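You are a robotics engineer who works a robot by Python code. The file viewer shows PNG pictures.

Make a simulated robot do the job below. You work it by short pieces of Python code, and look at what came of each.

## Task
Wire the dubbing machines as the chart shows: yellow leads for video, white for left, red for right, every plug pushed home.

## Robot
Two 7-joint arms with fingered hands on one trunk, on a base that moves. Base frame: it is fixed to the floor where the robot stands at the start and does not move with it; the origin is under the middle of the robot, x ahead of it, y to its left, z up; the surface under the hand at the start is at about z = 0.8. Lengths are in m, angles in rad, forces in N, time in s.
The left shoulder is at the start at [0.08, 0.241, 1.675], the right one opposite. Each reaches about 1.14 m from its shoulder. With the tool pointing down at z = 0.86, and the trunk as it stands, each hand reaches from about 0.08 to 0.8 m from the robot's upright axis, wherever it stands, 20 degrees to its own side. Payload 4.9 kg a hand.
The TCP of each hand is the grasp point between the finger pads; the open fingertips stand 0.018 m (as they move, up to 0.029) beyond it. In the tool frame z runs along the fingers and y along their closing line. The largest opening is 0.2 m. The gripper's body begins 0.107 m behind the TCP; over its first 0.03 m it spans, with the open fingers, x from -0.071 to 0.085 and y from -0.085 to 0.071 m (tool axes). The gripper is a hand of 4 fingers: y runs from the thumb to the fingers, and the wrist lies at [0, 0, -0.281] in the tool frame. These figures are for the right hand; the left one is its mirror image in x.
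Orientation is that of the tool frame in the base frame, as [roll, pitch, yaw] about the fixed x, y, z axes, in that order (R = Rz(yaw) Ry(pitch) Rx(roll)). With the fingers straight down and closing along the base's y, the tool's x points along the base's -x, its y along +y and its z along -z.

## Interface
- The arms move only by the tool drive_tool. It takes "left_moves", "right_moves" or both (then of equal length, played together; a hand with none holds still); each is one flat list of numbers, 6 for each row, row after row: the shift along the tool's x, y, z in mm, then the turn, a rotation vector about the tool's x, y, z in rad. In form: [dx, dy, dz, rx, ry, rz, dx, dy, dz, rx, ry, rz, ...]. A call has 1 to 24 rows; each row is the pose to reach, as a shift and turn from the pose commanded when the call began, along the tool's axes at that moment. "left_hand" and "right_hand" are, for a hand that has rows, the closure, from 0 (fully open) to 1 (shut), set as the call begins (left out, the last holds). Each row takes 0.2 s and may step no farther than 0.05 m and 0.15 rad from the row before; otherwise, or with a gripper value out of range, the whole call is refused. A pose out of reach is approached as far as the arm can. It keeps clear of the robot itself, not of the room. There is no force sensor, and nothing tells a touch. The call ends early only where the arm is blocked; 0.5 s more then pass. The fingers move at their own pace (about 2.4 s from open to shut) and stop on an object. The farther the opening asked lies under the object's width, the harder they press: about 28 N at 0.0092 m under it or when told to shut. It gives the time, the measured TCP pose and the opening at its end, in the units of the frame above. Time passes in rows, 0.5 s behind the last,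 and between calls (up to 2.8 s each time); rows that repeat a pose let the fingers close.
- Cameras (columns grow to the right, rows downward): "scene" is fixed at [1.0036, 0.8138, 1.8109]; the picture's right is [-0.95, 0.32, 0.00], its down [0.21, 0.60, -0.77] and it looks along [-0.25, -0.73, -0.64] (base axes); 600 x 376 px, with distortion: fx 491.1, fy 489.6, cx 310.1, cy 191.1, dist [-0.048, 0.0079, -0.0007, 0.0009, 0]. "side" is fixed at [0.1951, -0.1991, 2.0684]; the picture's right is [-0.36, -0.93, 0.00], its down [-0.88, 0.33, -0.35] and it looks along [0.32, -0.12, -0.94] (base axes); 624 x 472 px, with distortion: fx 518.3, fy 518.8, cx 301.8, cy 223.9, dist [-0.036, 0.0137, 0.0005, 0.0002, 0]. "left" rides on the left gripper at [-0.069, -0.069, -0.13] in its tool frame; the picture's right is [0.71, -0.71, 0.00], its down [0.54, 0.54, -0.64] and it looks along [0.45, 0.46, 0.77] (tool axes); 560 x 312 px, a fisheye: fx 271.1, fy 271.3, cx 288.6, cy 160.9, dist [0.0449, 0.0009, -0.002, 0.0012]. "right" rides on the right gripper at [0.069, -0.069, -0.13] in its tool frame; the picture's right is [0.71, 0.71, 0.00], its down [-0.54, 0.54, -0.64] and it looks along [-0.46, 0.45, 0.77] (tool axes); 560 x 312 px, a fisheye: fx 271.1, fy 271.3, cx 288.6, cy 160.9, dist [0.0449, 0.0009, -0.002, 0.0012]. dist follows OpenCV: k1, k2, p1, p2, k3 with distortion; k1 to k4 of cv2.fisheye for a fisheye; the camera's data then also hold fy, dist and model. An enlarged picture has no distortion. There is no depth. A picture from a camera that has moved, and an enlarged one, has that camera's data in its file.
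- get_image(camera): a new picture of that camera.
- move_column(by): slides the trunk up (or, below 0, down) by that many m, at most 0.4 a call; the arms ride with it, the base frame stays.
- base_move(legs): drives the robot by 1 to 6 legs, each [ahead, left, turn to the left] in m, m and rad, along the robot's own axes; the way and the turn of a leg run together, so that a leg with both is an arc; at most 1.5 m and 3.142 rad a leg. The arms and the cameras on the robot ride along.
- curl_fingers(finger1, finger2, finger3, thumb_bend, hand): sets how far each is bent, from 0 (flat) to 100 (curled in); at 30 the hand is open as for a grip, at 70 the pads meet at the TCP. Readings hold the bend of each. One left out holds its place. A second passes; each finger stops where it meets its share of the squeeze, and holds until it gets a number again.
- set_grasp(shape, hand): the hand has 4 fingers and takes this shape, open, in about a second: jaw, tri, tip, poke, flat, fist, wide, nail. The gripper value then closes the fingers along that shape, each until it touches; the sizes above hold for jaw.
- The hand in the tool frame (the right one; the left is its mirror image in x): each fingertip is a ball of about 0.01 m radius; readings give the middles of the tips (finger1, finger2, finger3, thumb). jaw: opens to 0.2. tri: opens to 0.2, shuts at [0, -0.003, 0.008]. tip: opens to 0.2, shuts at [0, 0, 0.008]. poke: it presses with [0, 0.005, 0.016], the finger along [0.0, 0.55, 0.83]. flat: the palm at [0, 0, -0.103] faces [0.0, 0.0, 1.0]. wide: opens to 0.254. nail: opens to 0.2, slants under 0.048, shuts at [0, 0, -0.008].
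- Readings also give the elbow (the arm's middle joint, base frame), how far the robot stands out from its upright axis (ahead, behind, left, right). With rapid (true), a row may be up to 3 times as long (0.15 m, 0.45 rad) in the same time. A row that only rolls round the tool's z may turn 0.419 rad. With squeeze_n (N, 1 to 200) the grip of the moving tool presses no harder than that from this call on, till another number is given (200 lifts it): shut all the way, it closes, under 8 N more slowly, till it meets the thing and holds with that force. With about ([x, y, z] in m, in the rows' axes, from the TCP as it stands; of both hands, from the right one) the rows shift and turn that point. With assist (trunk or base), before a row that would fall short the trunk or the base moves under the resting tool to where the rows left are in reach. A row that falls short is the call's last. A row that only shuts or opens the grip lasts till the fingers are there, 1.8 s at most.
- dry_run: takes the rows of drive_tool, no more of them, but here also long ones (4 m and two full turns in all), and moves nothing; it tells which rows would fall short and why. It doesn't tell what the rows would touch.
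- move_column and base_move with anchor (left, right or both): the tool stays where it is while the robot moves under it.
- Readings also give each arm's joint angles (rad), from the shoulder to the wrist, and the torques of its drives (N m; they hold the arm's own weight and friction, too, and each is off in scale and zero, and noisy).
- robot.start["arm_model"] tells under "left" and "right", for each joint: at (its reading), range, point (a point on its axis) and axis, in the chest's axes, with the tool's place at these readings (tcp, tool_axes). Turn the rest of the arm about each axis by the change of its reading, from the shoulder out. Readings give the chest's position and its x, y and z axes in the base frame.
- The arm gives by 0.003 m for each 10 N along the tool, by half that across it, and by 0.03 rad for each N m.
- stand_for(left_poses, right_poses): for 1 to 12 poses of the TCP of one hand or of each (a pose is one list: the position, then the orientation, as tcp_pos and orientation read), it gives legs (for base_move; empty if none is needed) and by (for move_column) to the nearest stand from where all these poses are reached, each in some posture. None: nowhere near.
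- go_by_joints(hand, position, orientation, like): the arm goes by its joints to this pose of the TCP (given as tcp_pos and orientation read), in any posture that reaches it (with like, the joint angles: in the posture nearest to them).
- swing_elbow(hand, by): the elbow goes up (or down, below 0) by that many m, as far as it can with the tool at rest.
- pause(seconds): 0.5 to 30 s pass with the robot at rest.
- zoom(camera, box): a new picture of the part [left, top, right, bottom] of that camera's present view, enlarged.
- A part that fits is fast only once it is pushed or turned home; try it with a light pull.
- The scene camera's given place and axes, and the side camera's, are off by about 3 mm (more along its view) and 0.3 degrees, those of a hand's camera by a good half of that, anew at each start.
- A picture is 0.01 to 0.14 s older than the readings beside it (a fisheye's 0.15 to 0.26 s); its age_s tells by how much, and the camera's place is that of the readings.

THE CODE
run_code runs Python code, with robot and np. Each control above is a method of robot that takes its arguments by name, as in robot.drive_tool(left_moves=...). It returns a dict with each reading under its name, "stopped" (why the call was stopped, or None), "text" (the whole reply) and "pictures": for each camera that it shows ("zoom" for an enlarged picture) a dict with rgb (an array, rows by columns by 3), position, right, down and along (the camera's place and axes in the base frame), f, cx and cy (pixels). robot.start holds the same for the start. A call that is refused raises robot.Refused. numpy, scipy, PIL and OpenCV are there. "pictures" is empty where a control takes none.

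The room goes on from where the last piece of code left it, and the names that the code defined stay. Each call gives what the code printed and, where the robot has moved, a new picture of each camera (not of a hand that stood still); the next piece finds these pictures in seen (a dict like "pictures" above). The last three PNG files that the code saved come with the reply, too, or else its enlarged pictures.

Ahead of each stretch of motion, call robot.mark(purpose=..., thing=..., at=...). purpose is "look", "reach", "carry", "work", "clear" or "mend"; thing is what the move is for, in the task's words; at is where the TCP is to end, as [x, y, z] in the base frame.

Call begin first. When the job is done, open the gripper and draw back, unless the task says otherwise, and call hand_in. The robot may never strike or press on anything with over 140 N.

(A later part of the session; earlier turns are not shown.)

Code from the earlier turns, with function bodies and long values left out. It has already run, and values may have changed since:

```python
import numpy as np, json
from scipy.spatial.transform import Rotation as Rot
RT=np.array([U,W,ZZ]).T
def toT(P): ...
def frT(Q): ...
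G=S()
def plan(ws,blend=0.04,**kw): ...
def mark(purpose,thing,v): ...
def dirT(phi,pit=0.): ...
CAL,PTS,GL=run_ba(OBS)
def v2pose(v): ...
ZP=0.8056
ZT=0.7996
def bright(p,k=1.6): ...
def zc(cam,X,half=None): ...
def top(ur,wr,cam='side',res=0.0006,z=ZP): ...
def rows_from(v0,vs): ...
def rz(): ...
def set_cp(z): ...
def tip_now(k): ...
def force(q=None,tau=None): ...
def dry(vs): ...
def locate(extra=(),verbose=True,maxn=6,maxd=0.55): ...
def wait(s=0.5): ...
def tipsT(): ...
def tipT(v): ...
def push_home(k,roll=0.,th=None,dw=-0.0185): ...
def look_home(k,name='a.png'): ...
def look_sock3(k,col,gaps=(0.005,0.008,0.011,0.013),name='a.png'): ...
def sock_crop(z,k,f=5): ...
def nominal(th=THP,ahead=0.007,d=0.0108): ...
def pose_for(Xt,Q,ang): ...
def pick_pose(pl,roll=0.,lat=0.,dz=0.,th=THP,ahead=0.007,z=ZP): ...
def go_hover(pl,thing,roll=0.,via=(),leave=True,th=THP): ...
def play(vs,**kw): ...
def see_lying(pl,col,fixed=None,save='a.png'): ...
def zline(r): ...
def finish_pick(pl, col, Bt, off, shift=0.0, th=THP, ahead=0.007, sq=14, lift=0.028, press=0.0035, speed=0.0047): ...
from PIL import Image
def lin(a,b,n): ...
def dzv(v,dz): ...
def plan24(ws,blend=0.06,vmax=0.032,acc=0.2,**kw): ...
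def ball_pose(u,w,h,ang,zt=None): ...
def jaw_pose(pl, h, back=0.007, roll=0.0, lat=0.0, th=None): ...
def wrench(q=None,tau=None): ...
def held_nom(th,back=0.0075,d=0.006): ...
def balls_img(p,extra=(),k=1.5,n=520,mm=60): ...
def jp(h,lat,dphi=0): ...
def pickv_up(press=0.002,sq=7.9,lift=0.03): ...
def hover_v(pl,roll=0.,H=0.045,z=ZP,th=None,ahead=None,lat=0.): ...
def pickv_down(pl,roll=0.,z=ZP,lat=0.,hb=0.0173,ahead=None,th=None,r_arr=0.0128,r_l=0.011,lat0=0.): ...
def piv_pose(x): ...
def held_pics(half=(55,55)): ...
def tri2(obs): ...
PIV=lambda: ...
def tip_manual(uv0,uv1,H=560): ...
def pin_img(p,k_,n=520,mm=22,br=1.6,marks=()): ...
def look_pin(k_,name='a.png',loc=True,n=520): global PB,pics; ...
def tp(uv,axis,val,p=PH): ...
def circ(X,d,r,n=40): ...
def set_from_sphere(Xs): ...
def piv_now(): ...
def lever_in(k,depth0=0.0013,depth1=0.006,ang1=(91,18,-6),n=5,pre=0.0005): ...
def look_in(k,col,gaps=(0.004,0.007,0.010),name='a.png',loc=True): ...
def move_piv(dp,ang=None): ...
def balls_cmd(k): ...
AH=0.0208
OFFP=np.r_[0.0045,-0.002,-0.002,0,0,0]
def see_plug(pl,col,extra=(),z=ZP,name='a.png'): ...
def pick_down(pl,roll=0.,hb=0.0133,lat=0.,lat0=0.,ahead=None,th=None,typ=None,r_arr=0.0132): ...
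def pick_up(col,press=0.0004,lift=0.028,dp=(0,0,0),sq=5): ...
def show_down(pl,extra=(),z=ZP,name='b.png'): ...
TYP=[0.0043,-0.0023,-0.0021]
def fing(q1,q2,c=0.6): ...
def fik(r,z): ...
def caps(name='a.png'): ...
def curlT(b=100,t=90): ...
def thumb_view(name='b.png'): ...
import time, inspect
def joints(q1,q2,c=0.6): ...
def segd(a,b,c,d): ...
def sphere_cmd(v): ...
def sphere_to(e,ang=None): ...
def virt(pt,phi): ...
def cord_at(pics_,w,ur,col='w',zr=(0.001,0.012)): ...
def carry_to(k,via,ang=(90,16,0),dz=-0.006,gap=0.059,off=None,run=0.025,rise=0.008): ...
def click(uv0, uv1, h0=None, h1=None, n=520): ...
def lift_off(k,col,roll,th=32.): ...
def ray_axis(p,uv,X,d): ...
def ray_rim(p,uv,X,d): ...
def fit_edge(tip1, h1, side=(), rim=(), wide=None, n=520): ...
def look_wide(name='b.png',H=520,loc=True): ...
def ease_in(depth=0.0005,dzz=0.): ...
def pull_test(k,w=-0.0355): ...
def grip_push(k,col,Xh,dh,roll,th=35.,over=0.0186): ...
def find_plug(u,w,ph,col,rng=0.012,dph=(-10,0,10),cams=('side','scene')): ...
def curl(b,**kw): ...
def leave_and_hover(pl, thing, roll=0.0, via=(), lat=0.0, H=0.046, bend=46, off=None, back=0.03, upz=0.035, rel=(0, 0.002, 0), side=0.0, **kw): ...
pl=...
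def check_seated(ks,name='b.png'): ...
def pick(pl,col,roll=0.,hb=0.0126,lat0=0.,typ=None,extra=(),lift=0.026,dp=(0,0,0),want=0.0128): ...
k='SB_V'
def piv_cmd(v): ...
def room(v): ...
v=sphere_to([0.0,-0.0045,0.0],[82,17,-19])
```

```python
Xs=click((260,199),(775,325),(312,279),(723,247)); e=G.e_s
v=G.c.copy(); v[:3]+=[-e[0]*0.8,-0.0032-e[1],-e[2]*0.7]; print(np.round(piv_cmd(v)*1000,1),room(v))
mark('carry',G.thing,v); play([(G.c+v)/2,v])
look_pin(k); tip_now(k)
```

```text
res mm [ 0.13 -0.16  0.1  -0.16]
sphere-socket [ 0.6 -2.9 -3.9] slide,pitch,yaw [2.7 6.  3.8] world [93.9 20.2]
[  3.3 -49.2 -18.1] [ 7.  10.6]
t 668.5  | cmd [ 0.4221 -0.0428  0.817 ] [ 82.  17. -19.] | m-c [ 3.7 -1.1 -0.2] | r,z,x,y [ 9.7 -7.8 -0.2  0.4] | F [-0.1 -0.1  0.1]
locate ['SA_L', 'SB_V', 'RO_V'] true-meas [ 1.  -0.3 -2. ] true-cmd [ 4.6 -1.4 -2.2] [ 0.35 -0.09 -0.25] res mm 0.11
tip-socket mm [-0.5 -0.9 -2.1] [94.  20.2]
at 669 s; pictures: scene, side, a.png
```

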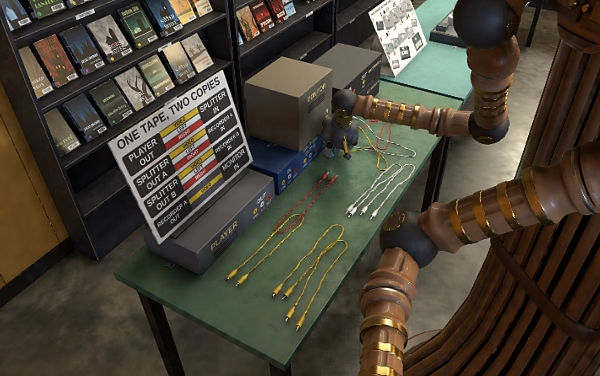

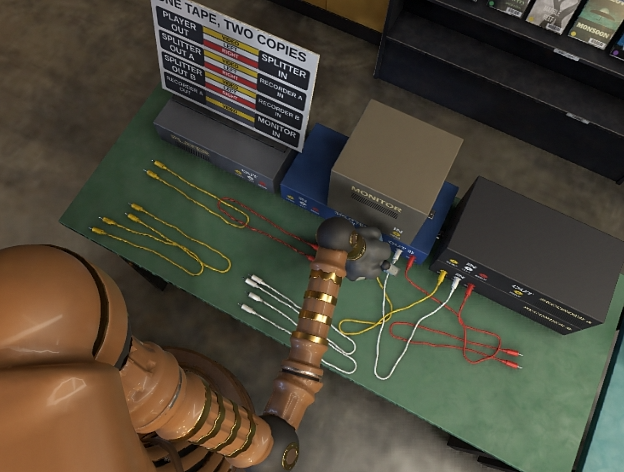

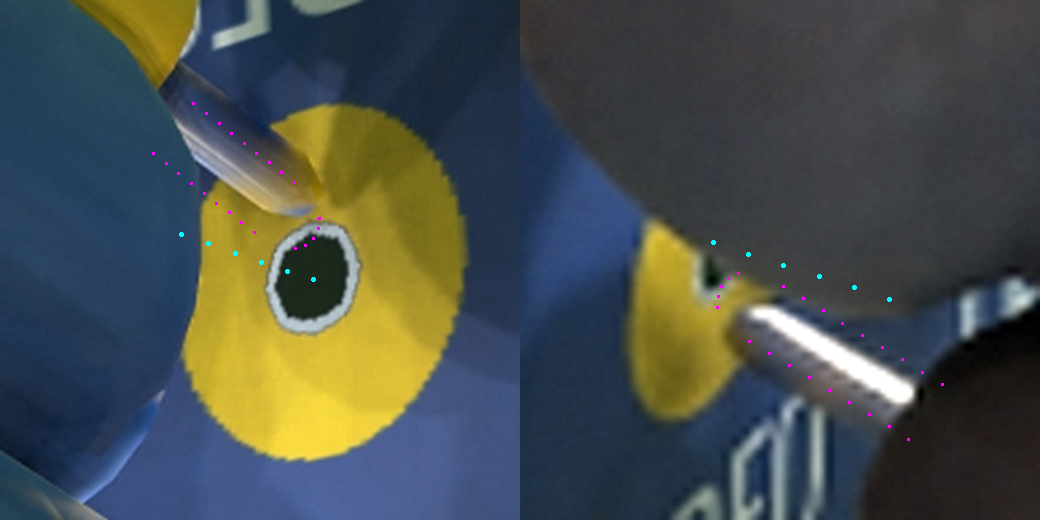

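```python
Xs=click((290,186),(757,331),(314,277),(723,247)); e=G.e_s
v=G.c.copy(); v[:3]+=[-e[0],min(-0.0008,-0.003-e[1]),-e[2]+0.0004]; print(np.round(piv_cmd(v)*1000,1),room(v))
a=(G.c+v)/2; a[1]=v[1]
mark('carry',G.thing,v); play([a,v])
look_pin(k); tip_now(k)
```

```text
res mm [-0.05  0.07 -0.04  0.07]
sphere-socket [-0.5 -2.2 -4.1] slide,pitch,yaw [2.4 4.5 4.4] world [94.1 18.5]
[  3.3 -49.2 -15.1] [ 7.  13.7]
t 669.4  | cmd [ 0.4226 -0.0436  0.8215] [ 82.  17. -19.] | m-c [ 3.1 -1.7 -1. ] | r,z,x,y [ 9.7 -7.8 -0.2  0.4] | F [ 0.4  0.4 -0.8]
locate ['SA_L', 'SB_V', 'RO_V'] true-meas [ 0.4 -0.3 -0.5] true-cmd [ 3.5 -2.  -1.5] [ 0.44  0.06 -0.2 ] res mm 0.06
tip-socket mm [-1.3 -2.2  1.8] [94.2 18.7]
at 669 s; pictures: scene, right, side, a.png
```

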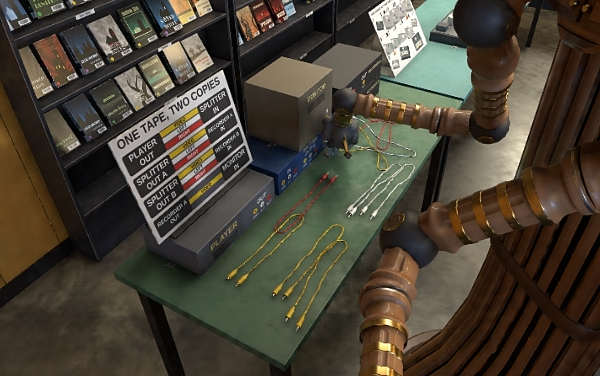

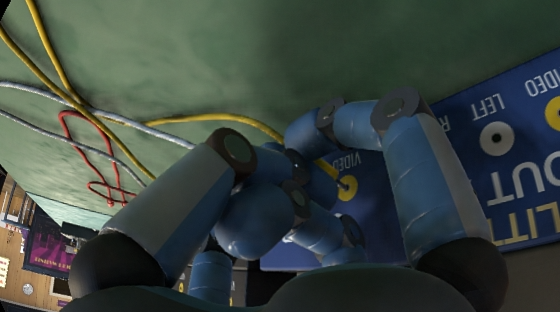

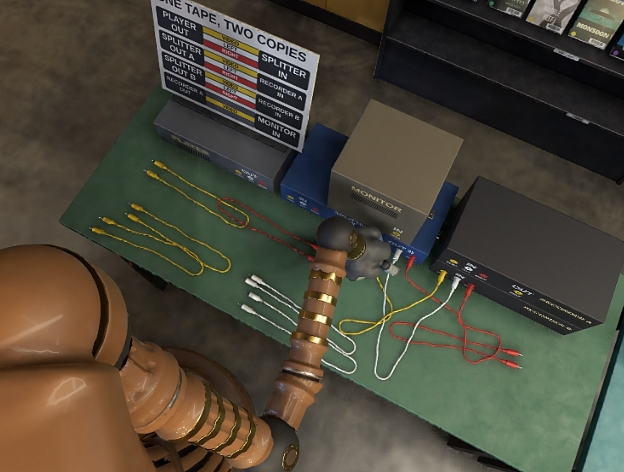

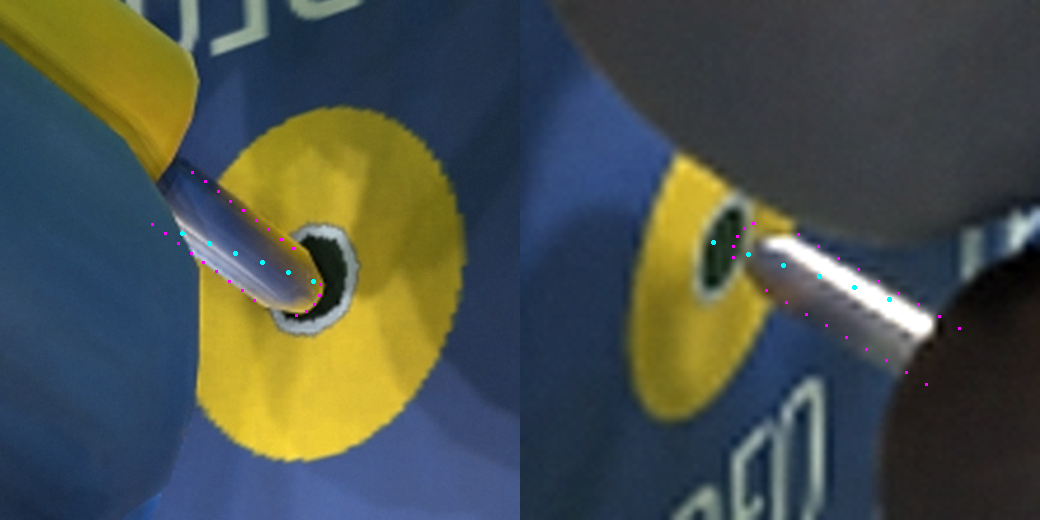

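```python
Xs=click((293,283),(773,262),(313,278),(723,247))
ease_in(0.0007,dzz=0.0002); print(room(G.c))
look_pin(k); tip_now(k)
```

```text
res mm [ 0.05 -0.06  0.04 -0.06]
sphere-socket [-1.9 -3.9  1.6] slide,pitch,yaw [2.4 5.1 5. ] world [95. 19.]
t 670.6  | cmd [ 0.4245 -0.039   0.8201] [ 82.  17. -19.] | m-c [ 3.6 -1.5 -2.1] | r,z,x,y [ 9.7 -7.8 -0.2  0.4] | F [0.3 0.4 1.1]
[ 3.4 13.1]
locate ['SA_L', 'SB_V', 'RO_V'] true-meas [1.  0.3 0.5] true-cmd [ 4.6 -1.2 -1.6] [ 0.44  0.06 -0.18] res mm 0.09
tip-socket mm [1.  3.  0.5] [95.  19.1]
at 671 s; pictures: scene, right, side, a.png
```

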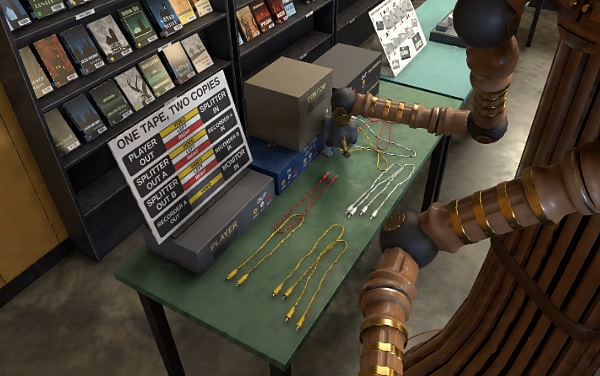

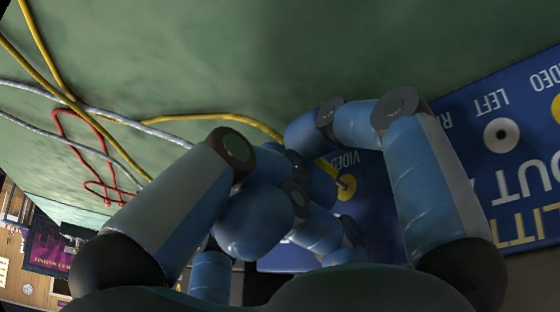

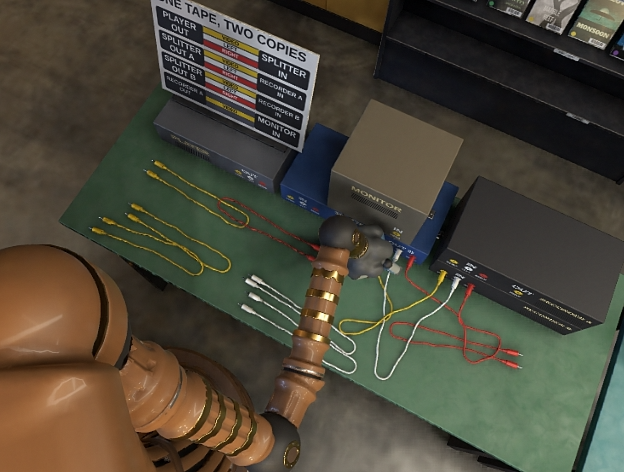

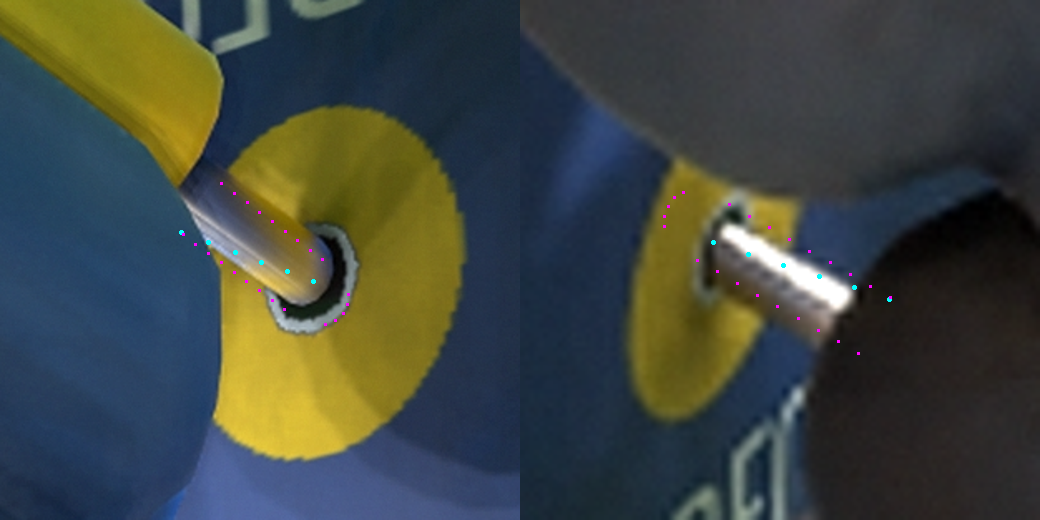

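```python
def lever_in(k,L=0.0466,depth0=0.0015,depth1=0.0058,ang1=(88,19,-14),n=5,zend=-0.0008):
    off=G.t-G.c; off[3:]=0; off[2]=0.5*(off[2]-0.0015); G.off=off; vs=[]; a0=G.c[3:].copy(); p0=piv_cmd(G.c)
    print('pivot',np.round(p0*1000,1),'L now',round(np.linalg.norm(p0-[0,depth0,0])*1000,1))
    for s in np.linspace(0,1,n+1):
        lat=p0[[0,2]]*(1-s)+np.array([0,zend])*s; dep=depth0+0.0022*s
        w=dep-np.sqrt(L*L-lat@lat)
        if s==0 and w<p0[1]+0.0003: continue
        vs.append(pose_for(PIV(),PTS[k]+[lat[0],w,lat[1]],a0+(np.array(ang1)-a0)*s)-off)
    e=vs[-1].copy(); e[1]+=depth1-dep; vs+=[(vs[-1]+e)/2,e]
    print('room',min(room(v)[0] for v in vs))
    mark('carry',G.thing,e); play(vs)
lever_in(k,ang1=(87,20,-15))
print(G.r['right_fingertips']); Xh,dh=look_in(k,'y',gaps=(0.005,0.008,0.011),name='b.png')
```

```text
pivot [  5.1 -44.4 -15.8] L now 48.8
room -0.2
t 672.6  | cmd [ 0.4193 -0.0353  0.8351] [ 87.  20. -15.] | m-c [ 5.  -2.5 -2.2] | r,z,x,y [10.8 -8.2  0.5 -1.2] | F [ 0.4  3.5 -0.2]
[[0.0113, -0.0011, -0.0074], [-0.0008, -0.0196, -0.074], [-0.0102, -0.0014, -0.0089], [0.0006, 0.0249, -0.0283]]
locate ['SA_L', 'SA_V', 'SB_V', 'RA_R'] true-meas [-1.3  0.   0.3] true-cmd [ 3.8 -2.4 -1.9] [-0.12  0.26 -0.19] res mm 0.06
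gap mm 14.8 pitch -5.6 yaw -16.8 score 0.09
relief [-13.5 -44.6   4.6] pivot [ -0.9 -42.1  -1.2] balls [ -3.1 -45.5   4.5]
at 673 s; pictures: scene, right, side, b.png
```

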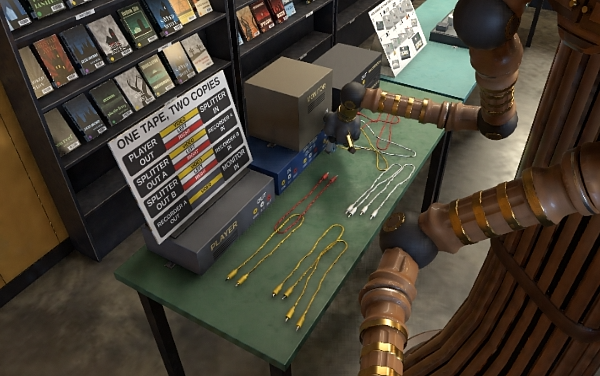

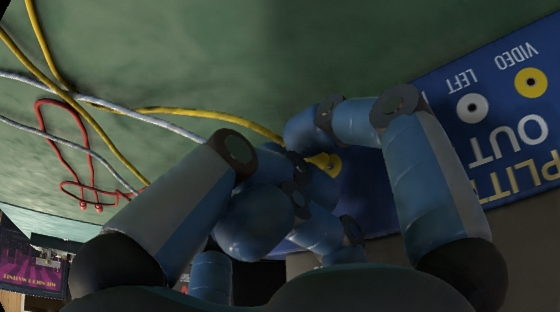

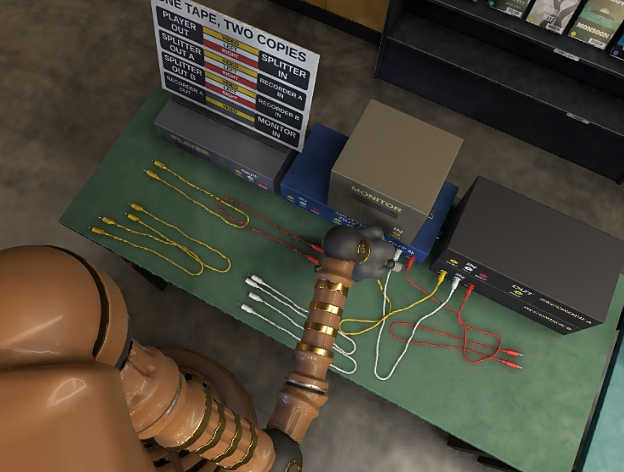

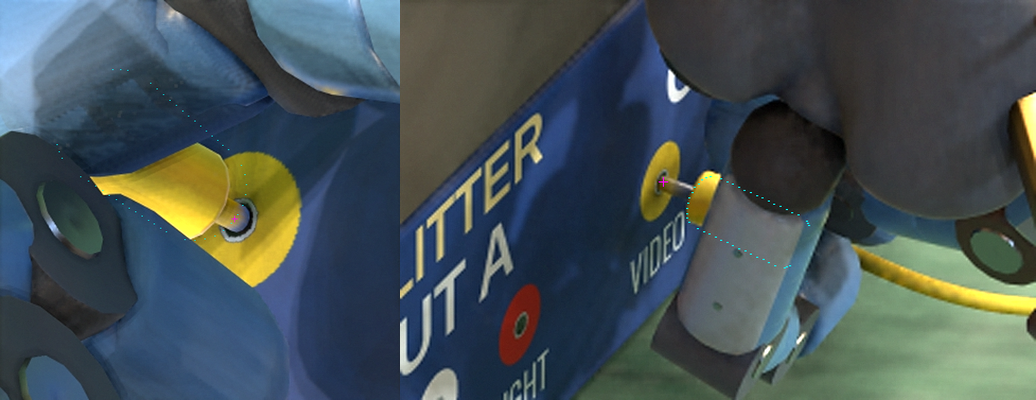

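```python
Xh,dh=lift_off(k,'y',-14)
```

```text
t 674.5  | cmd [ 0.4197 -0.0404  0.8543] [ 90.  32. -14.] | m-c [ 4.2 -1.8 -0. ] | r,z,x,y [ 9.1 -8.4 -0.1  0.3] | F [ 0.2  0.1 -0.2]
curl 65.5 t 675.8  | cmd [ 0.4197 -0.0404  0.8543] [ 90.  32. -14.] | m-c [ 4.  -1.8 -0.2] | r,z,x,y [19.8  6.2  0.7 -0.1] | F [ 0.3 -0.2  0.5]
[[0.0205, -0.0001, 0.0061], [0.0006, -0.0241, -0.0713], [-0.0192, -0.0001, 0.0064], [0.0002, 0.0235, -0.028]]
locate ['SA_L', 'SA_R', 'SA_V'] true-meas [ 0.2 -0.2 -0.8] true-cmd [ 4.2 -1.9 -1. ] [-0.18  0.22  0.07] res mm 0.1
gap mm 10.5 pitch 7.6 yaw 1.4 score 0.31
relief in tool [  5.1 -10.   28.9] tips [-0.0005 -0.0473  0.0189]
at 676 s; pictures: scene, right, side, a.png
```

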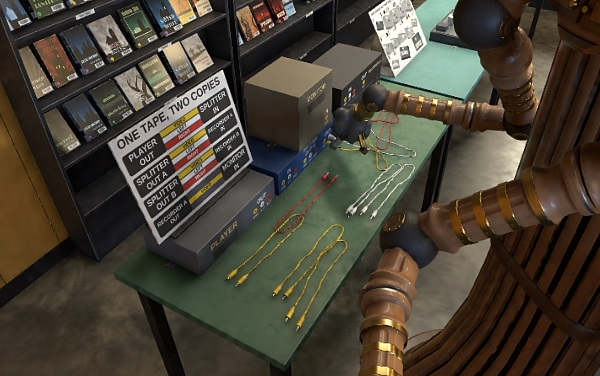

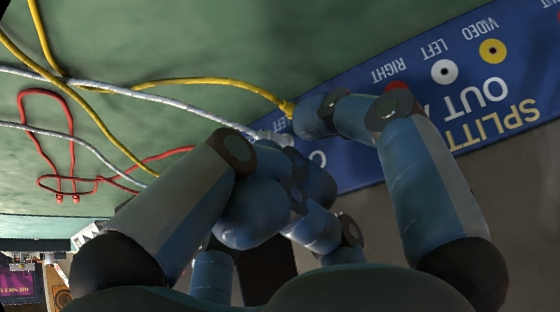

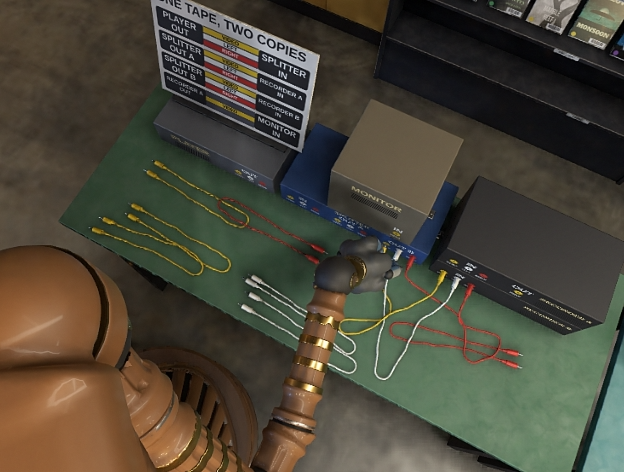

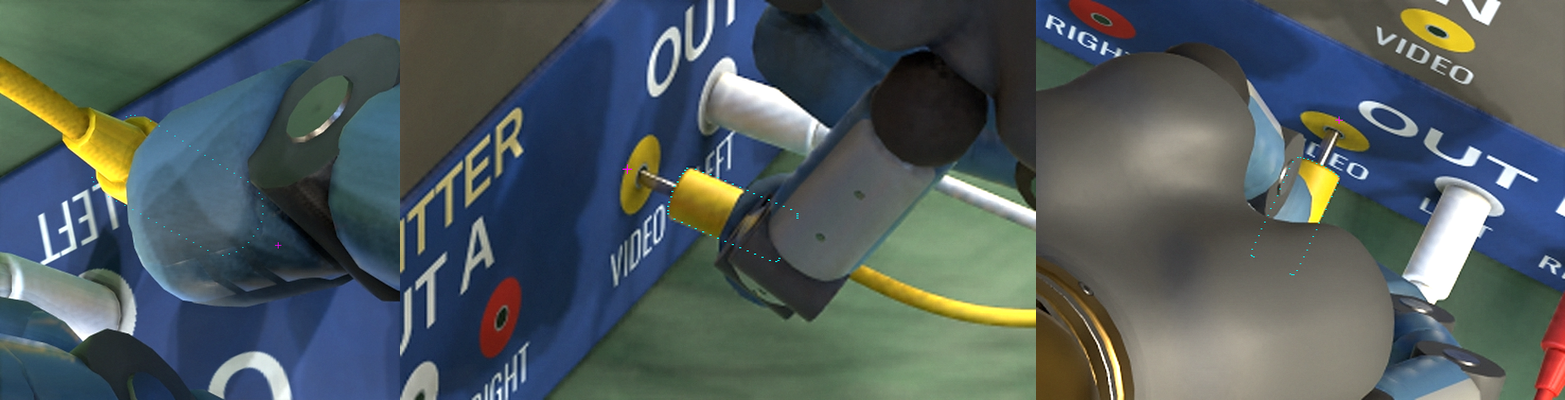

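```python
if grip_push(k,'y',Xh,dh,-14):
    pull_test(k,w=-0.0368)
top((0.1,0.9),(-0.34,0.02),res=0.0007).save('b.png'); print(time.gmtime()[3:5])
```

```text
grip at [  1.  -43.3  -6.3]
t 677.5  | cmd [ 0.4203 -0.0374  0.8297] [ 91.4  37.  -14. ] | m-c [ 3.9 -0.9  0.1] | r,z,x,y [22.2  8.   0.   0.4] | F [ 0.1 -1.1  0.5]
locate ['SA_L', 'SA_V', 'SB_V', 'RA_R'] true-meas [ 0.2 -0.8 -0.6] true-cmd [ 4.1 -1.8 -0.5] [-0.03  0.   -0.1 ] res mm 0.11
miss [ 0.1 -0.2  0. ]
curl 70 t 678.8  | cmd [ 0.4203 -0.0374  0.8297] [ 91.4  37.  -14. ] | m-c [ 3.9 -1.4  0.2] | r,z,x,y [10.8  9.8 -0.4 -0.8] | F [ 0.3  1.7 -0.6]
curl 100 t 679.8  | cmd [ 0.4203 -0.0374  0.8297] [ 91.4  37.  -14. ] | m-c [ 3.9 -0.9  0.1] | r,z,x,y [10.3  8.5 -1.   0.3] | F [0.2 0.3 0.5]
([0.0093, 0.0002, 0.009], [-0.0113, 0.0004, 0.0081])
t 681.6  | cmd [ 0.4181 -0.0247  0.8391] [ 90.  35. -14.] | m-c [ 4.5 -4.3 -1.6] | r,z,x,y [10.6  8.5 -0.4 -5.4] | F [ 0.4 10.2  0.4]
([0.0101, -0.005, 0.008], [-0.011, -0.0059, 0.009])
locate ['SA_L', 'SA_R', 'SA_V', 'SB_V', 'RA_L'] true-meas [ 0.6 -0.7  0.3] true-cmd [ 5.  -5.  -1.4] [ 0.32 -0.16 -0.29] res mm 0.15
balls [  1.  -37.8  -1.1]
t 682.9  | cmd [ 0.4162 -0.0128  0.8426] [ 90.  35. -14.] | m-c [ 4.4 -7.8 -2.6] | r,z,x,y [10.4  8.  -0.4 -8.4] | F [-1.2 15.9  3.3]
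([0.0099, -0.0085, 0.0079], [-0.0108, -0.0083, 0.008])
locate ['SA_L', 'SA_R', 'SA_V', 'SB_V', 'RA_L'] true-meas [ 1.   0.3 -0.2] true-cmd [ 5.4 -7.5 -2.8] [ 0.15 -0.42 -0.14] res mm 0.1
balls [ -0.2 -31.2  -0.2]
t 684.2  | cmd [ 0.4195 -0.031   0.8356] [ 90.  35. -14.] | m-c [ 3.7  0.6 -2.8] | r,z,x,y [10.4  8.4 -0.9  1.4] | F [ 0.5 -3.1  0.3]
([0.0094, 0.0014, 0.0092], [-0.0113, 0.0013, 0.0076])
(12, 42)
at 684 s; pictures: scene, right, side, a.png, b.png
```

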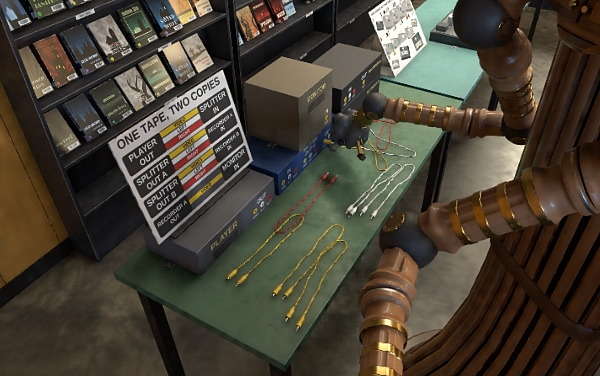

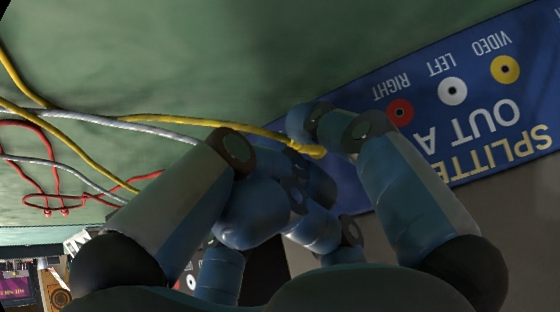

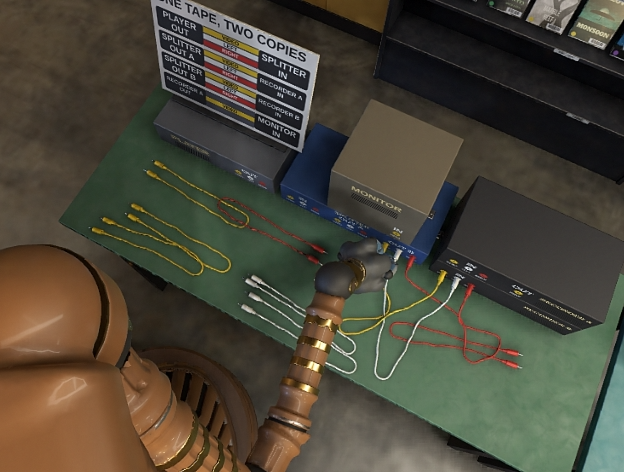

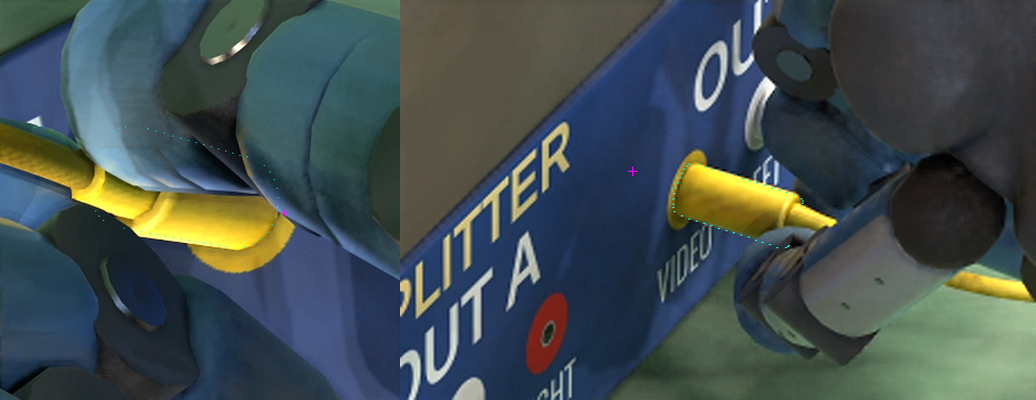

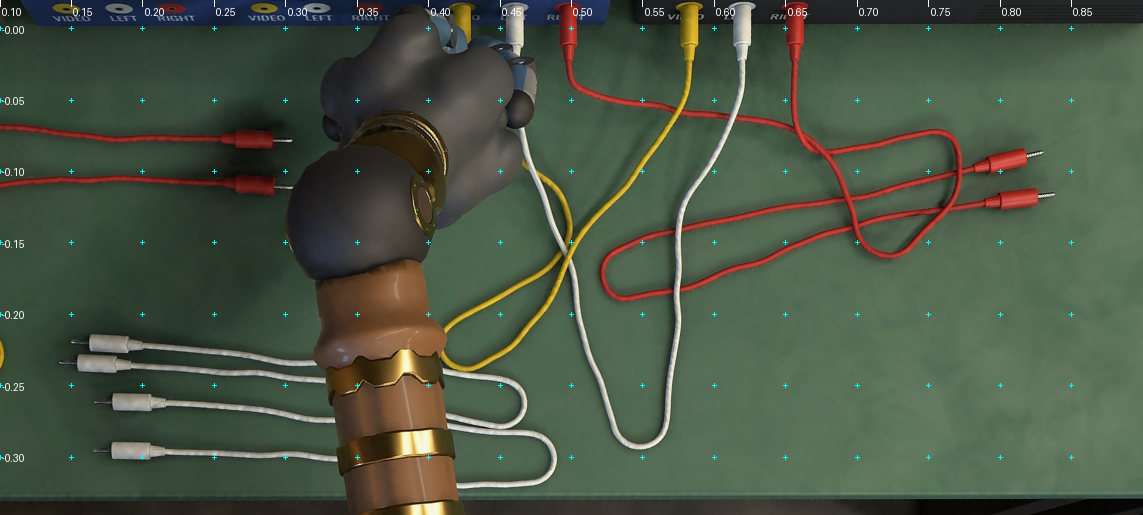

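```python
G.used.add('SB_V')
R2n=find_plug(0.813,-0.119,5,'r',cams=('side',)); R2f=find_plug(0.805,-0.0925,12,'r',cams=('side',))
cp0=G.cp.copy(); c0=G.c.copy(); set_cp(0.)
for nm,v in (('R2n',pick_pose(R2n,0,0,dz=-0.004,th=2,ahead=AH,z=ZP)),('R2f',pick_pose(R2f,0,0,dz=-0.004,th=2,ahead=AH,z=ZP))):
    vs=plan([np.array([0.6,-0.17,0.90,55,12,0]),v-OFFP],blend=0.08); print(nm,np.round(v,3)); 
    idx=np.unique(np.linspace(0,len(vs)-1,min(len(vs),24)).round().astype(int))
    r=robot.dry_run(right_moves=rows_from(G.c,[vs[i] for i in idx])); print(r['text'][:700])
def pose6(v):
    P,R=v2pose(v); return [float(x) for x in np.r_[P,Rot.from_matrix(R).as_euler('xyz')]]
ps=[pose6(pick_pose(R2n,0,0,dz=-0.004,th=2,ahead=AH,z=ZP)),pose6(pick_pose(R2f,0,0,dz=-0.004,th=2,ahead=AH,z=ZP)),pose6(np.array([0.36,-0.05,0.83,90,16,0])),pose6(np.array([0.65,-0.05,0.91,90,16,0]))]
r=robot.stand_for(right_poses=ps); print(r['text'][:500])
set_cp(cp0[2]); print(np.round(G.c-c0,5))
for j,d in enumerate(robot.start['arm_model']['right']['joints'] if 'joints' in robot.start['arm_model']['right'] else []): print(j,d['range'])
print(np.round(toT(np.array([0.2851,0.2611,0])),3),np.round(RT,3))
Image.new('RGB',(8,8)).save('a.png')
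```

```text
[ 0.812  -0.1189  7.278 ] 0.77
[ 0.804  -0.0925 13.5639] 0.76
R2n [ 0.792 -0.122  0.803  7.278  2.     0.   ]
every row is in reach
right fingertips at the last pose, as now bent (base frame): [[0.142, -0.695, 0.795], [0.153, -0.667, 0.874], [0.126, -0.681, 0.796], [0.121, -0.704, 0.833]]
R2f [ 0.784 -0.097  0.803 13.564  2.     0.   ]
every row is in reach
right fingertips at the last pose, as now bent (base frame): [[0.164, -0.708, 0.795], [0.172, -0.679, 0.874], [0.147, -0.695, 0.796], [0.144, -0.719, 0.833]]
legs: [[-0.075, -0.15, 0.0]]
by: 0.0
[ 0.  0.  0. -0.  0. -0.]
[ 0.054 -0.735  0.   ] [[-0.752  0.659  0.   ]
 [-0.659 -0.752  0.   ]
 [ 0.     0.     1.   ]]
at 684 s; pictures: scene, side, a.png
```

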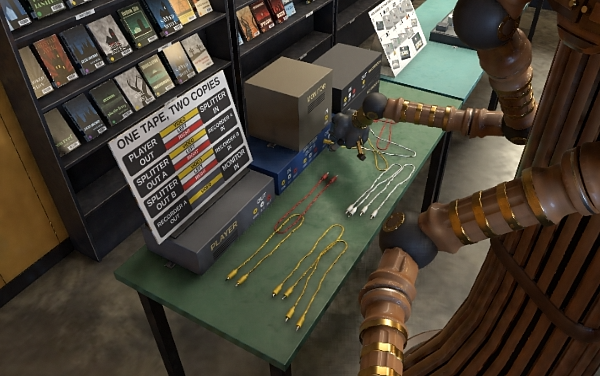

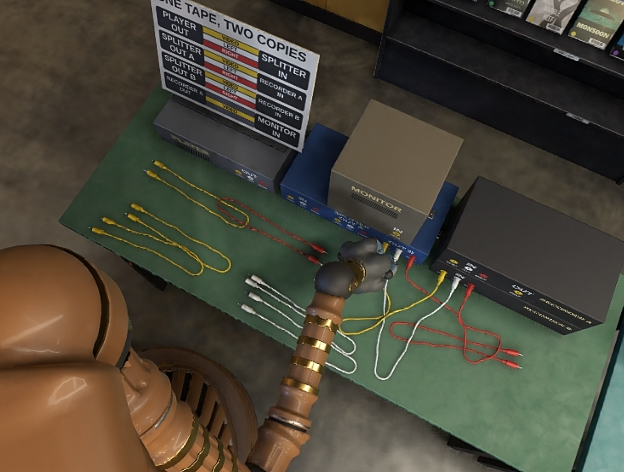

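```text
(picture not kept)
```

```python
pl=R2n.copy()
if leave_and_hover(pl,'red lead, first plug',via=[[0.56,-0.17,0.895,62,14,-4],[0.72,-0.14,0.875,18,4,0]],rel=(0.0,0.0025,0.0005)):
    pl=see_plug(pl,'r',extra=[(*R2f,'r')]); print(G.r['chest position'])
    v=G.c.copy(); v[2]-=0.04; v[0]+=0.01; dry([v])
check_seated(['SB_V','SB_L','SB_R'])
```

```text
t 684.9  | cmd [ 0.4195 -0.0285  0.8361] [ 90.  35. -14.] | m-c [ 3.9 -1.1 -1.8] | r,z,x,y [10.2  8.8 -0.3  0.4] | F [ 0.8 -1.7  1.5]
curl 46 t 686.2  | cmd [ 0.4195 -0.0285  0.8361] [ 90.  35. -14.] | m-c [ 3.7 -1.3 -1.7] | r,z,x,y [16.7  8.7 -0.8  0.2] | F [ 0.1 -0.3  0.5]
t 687.5  | cmd [ 0.4195 -0.061   0.8706] [ 90.  35. -14.] | m-c [ 3.8 -0.3 -3.3] | r,z,x,y [21.6  7.6 -0.8 -0.1] | F [ 0.2 -0.3  0. ]
16 rows
every row is in reach
t 691.1  | cmd [ 0.7872 -0.1195  0.8383] [7.3 2.  0. ] | m-c [ 4.5  0.3 -1. ] | r,z,x,y [69.5  8.   0.6  0. ] | F [ 0.5 -0.1 -0.4]
[[0.0701, 0.0002, 0.0082], [-0.0008, -0.0255, -0.0717], [-0.0689, -0.0001, 0.0078], [0.0002, 0.0214, -0.0221]] [-0.812, -0.922, 1.95, 0.92, 0.819, -1.414, 0.803]
locate ['plug'] true-meas [-0.1 -1.   0.2] true-cmd [ 4.4 -0.7 -0.9] [ 0.09 -0.13 -0.18] res mm 0.07
hand cam [ 0.812  -0.119   6.9715] 0.77 vs given [ 0.  -0.1 -0.3]
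two cams [ 0.812  -0.119   0.8057] [7.  0.2] [(np.float32(0.76), np.float32(0.42)), (np.float32(0.71), np.float32(0.17))]
[0.2879, 0.2564, 1.4597]
every row is in reach
at 691 s; pictures: scene, right, side, a.png, b.png
```

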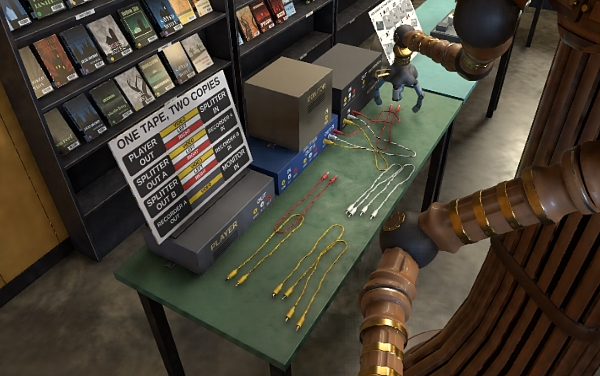

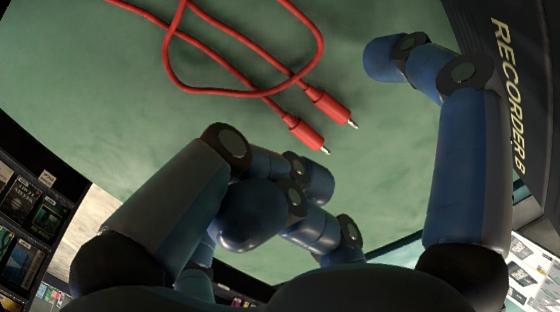

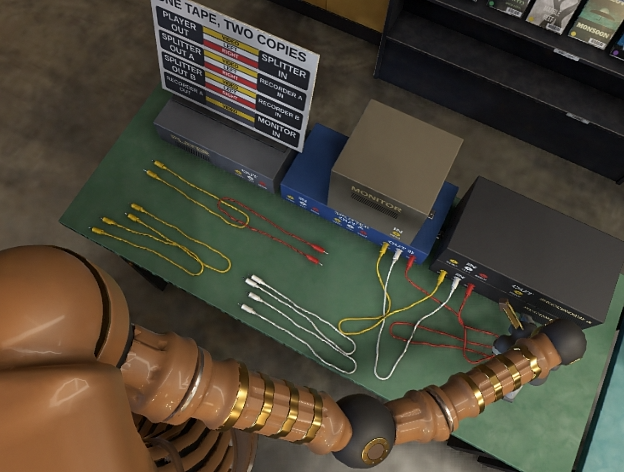

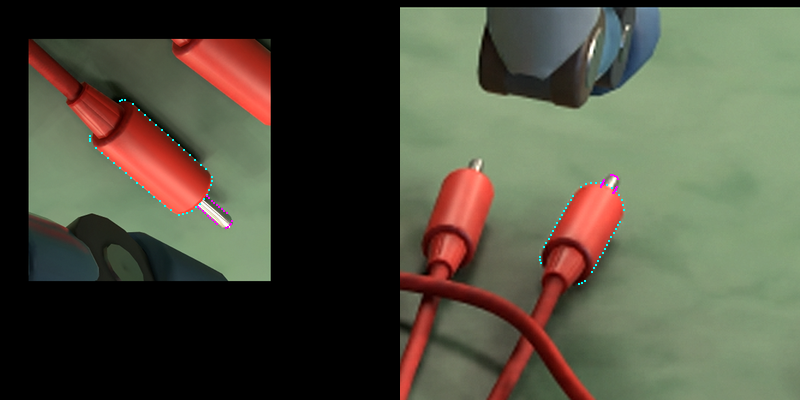

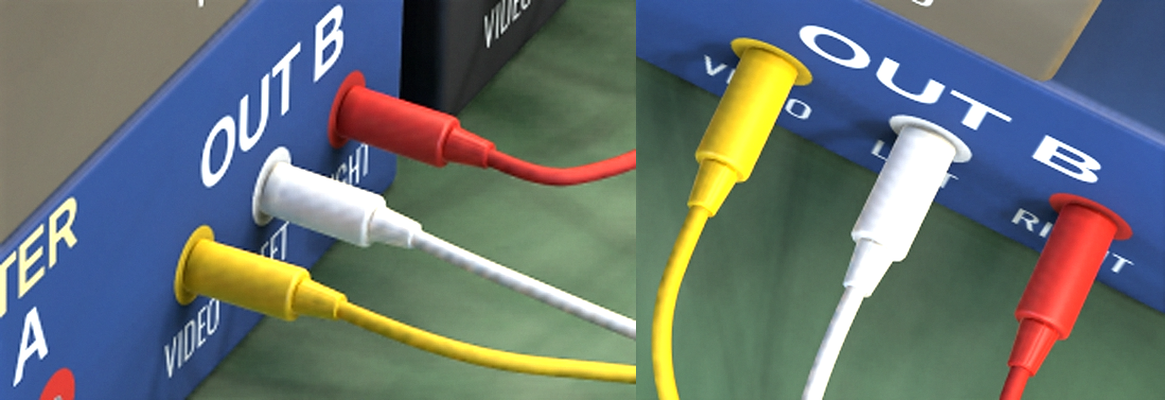

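```python
k='SA_R'; OFFR=np.r_[0.0043,-0.0016,-0.0016,0,0,0]
if pick(pl,'r',roll=4.,typ=[0.0045,-0.0008,-0.0012],extra=[(*R2f,'r')],lift=0.024):
    z=zc('scene',G.P,(22,13.8)); Image.fromarray(bright(z,1.6)['rgb']).save('c.png')
    if carry_to(k,[[0.787,-0.205,0.835,8,3,2],[0.735,-0.165,0.872,52,6,0],[0.60,-0.13,0.882,98,9,0],[0.43,-0.135,0.875,108,12,-2],[0.352,-0.135,0.853,94,15,-5]],ang=(90,16,-6),dz=-0.008):
        look_wide(); look_pin(k,loc=False); tip_now(k)
else: look_wide()
```

```text
t 691.9  | cmd [ 0.7873 -0.1209  0.8343] [7. 2. 4.] | m-c [ 4.5 -0.2 -1.2] | r,z,x,y [69.5  8.   0.6  0. ] | F [ 0.3 -0.4  0.4]
curl 100 t 693.2  | cmd [ 0.7873 -0.1209  0.8343] [7. 2. 4.] | m-c [ 4.6 -0.7 -1.1] | r,z,x,y [53.6  6.9 -0.1 -0.1] | F [ 0.1 -0.2  1. ]
t 695.1  | cmd [ 0.7873 -0.1209  0.8203] [7. 2. 4.] | m-c [ 3.   0.7 -0.8] | r,z,x,y [25.1 -1.4  0.   0.2] | F [ 0.  -0.4  0.7]
t 698.4  | cmd [ 0.7873 -0.1209  0.8035] [7. 2. 4.] | m-c [3.4 0.5 1. ] | r,z,x,y [11.2 -9.7  0.1 -0.6] | F [ 0.8 -0.  -1.8]
locate [] true-meas [0. 0. 0.] true-cmd [3.4 0.5 1. ] [0.17 0.1  0.18] res mm None
balls z 14.6 final 15.4 press 2.0 rear face [-1.2  8.4 -0.9]
t 699.2  | cmd [ 0.7873 -0.1209  0.8015] [7. 2. 4.] | m-c [5.  0.7 1.5] | r,z,x,y [10.4 -9.9 -0.6 -0.4] | F [ 1.1  0.2 -4.2]
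curl 100 t 700.5  | cmd [ 0.7873 -0.1209  0.8015] [7. 2. 4.] | m-c [5.  0.8 1.6] | r,z,x,y [10.5 -9.6 -0.5 -0.3] | F [ 1.5  0.3 -4.8]
t 702.1  | cmd [ 0.7873 -0.1209  0.8255] [7. 2. 4.] | m-c [ 3.9 -1.1 -1.7] | r,z,x,y [11.2 -9.2  0.6 -1.8] | F [ 0.2 -0.2  0.5]
[[0.0117, -0.002, -0.0102], [-0.0007, -0.0213, -0.0739], [-0.0106, -0.0016, -0.0082], [0.0008, 0.0237, -0.0271]]
24 rows
every row is in reach
t 707.4  | cmd [ 0.3567 -0.0532  0.8276] [90. 16. -6.] | m-c [ 2.8 -1.4 -2.5] | r,z,x,y [10.8 -9.4  0.9 -1.4] | F [ 0.5  0.5 -0.8]
([0.0117, -0.002, -0.0102], [-0.0099, -0.0007, -0.0086]) [-0.302, -0.51, 1.187, 1.969, 0.349, -1.466, 0.077]
locate ['SA_L', 'SI_R', 'SA_R'] true-meas [ 0.6 -0.3  0.7] true-cmd [ 3.4 -1.7 -1.8] [0.27 0.2  0.03] res mm 0.29
tip-socket mm [ -2.1 -12.4   1. ] [91.4 11.1]
at 707 s; pictures: scene, right, side, c.png, b.png, a.png
```

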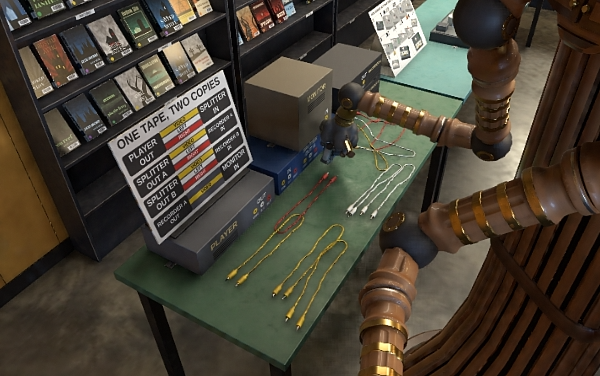

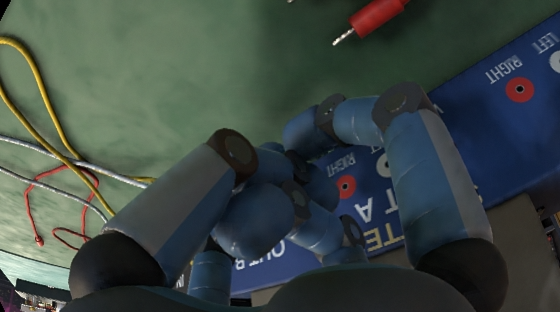

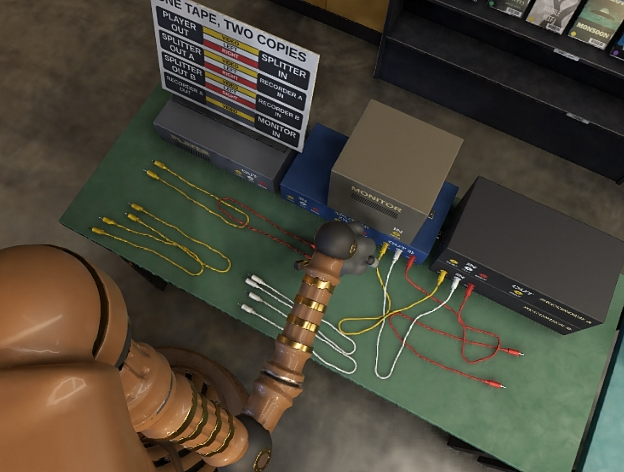

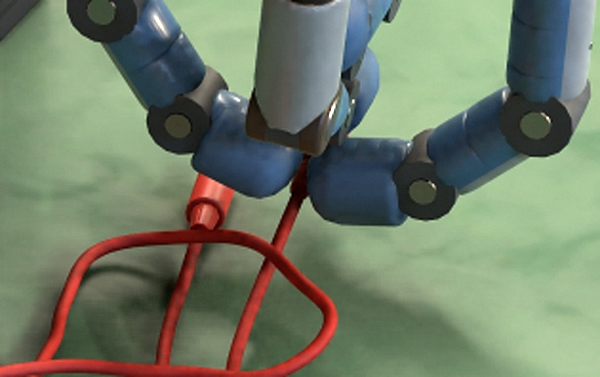

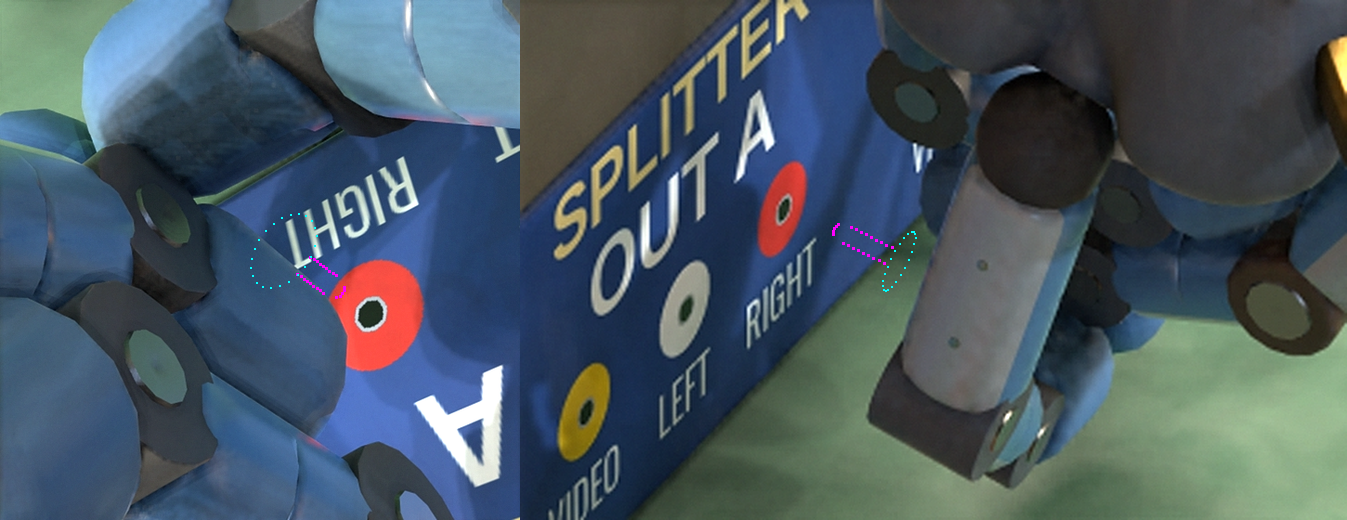

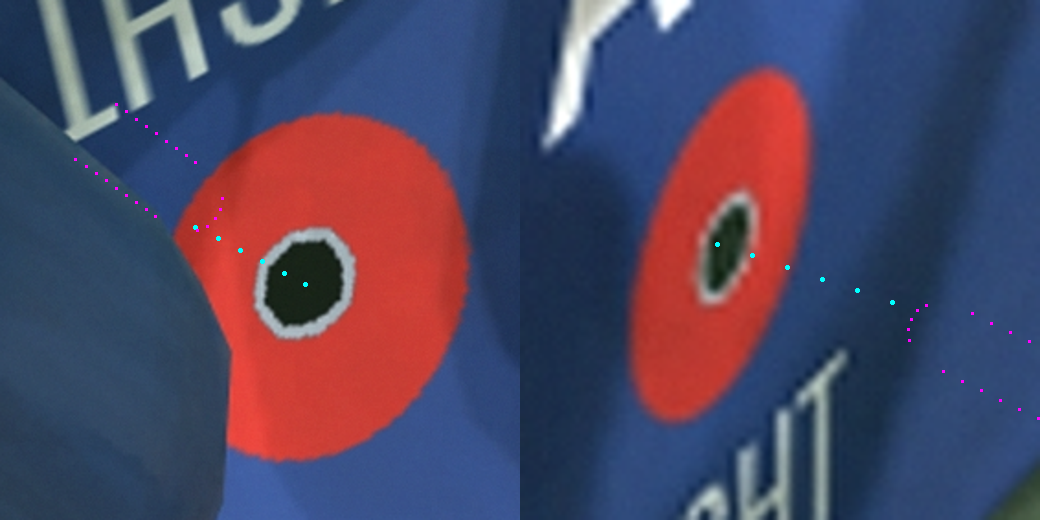

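```python
top((0.45,0.9),(-0.34,0.02),res=0.0007).save('b.png')
pl=find_plug(0.812,-0.197,0,'r',cams=('side',),rng=0.02,dph=(-12,0,12))
R2f=find_plug(0.804,-0.0925,13.5,'r',cams=('side',))
def go_hover(pl,thing,roll=0.,via=(),lat=0.,H=0.046,bend=46,purpose='mend',back=0.025,upz=0.03):
    up=G.c.copy(); up[:3]+=[0,-back,upz]; G.thing=thing
    h=hover_v(pl,roll,H=H,lat=lat)-OFFP; mark(purpose,thing,h)
    curl(bend); play(plan([up]))
    vs=plan24([np.array(x,float) for x in via]+[h],blend=0.08,vmax=0.046,acc=0.35)
    if not dry(vs): return False
    play(vs,squeeze_n=200)
    if rz()[0]<0.11-0.0025*(bend-30)-0.003: wait(0.5)
    print(G.r['right_fingertips'],G.r['right_joint angles']); return True
```

```text
[ 0.7923 -0.1802 11.3363] 0.74
[ 0.8062 -0.0901 13.8024] 0.75
at 707 s; pictures: b.png
```

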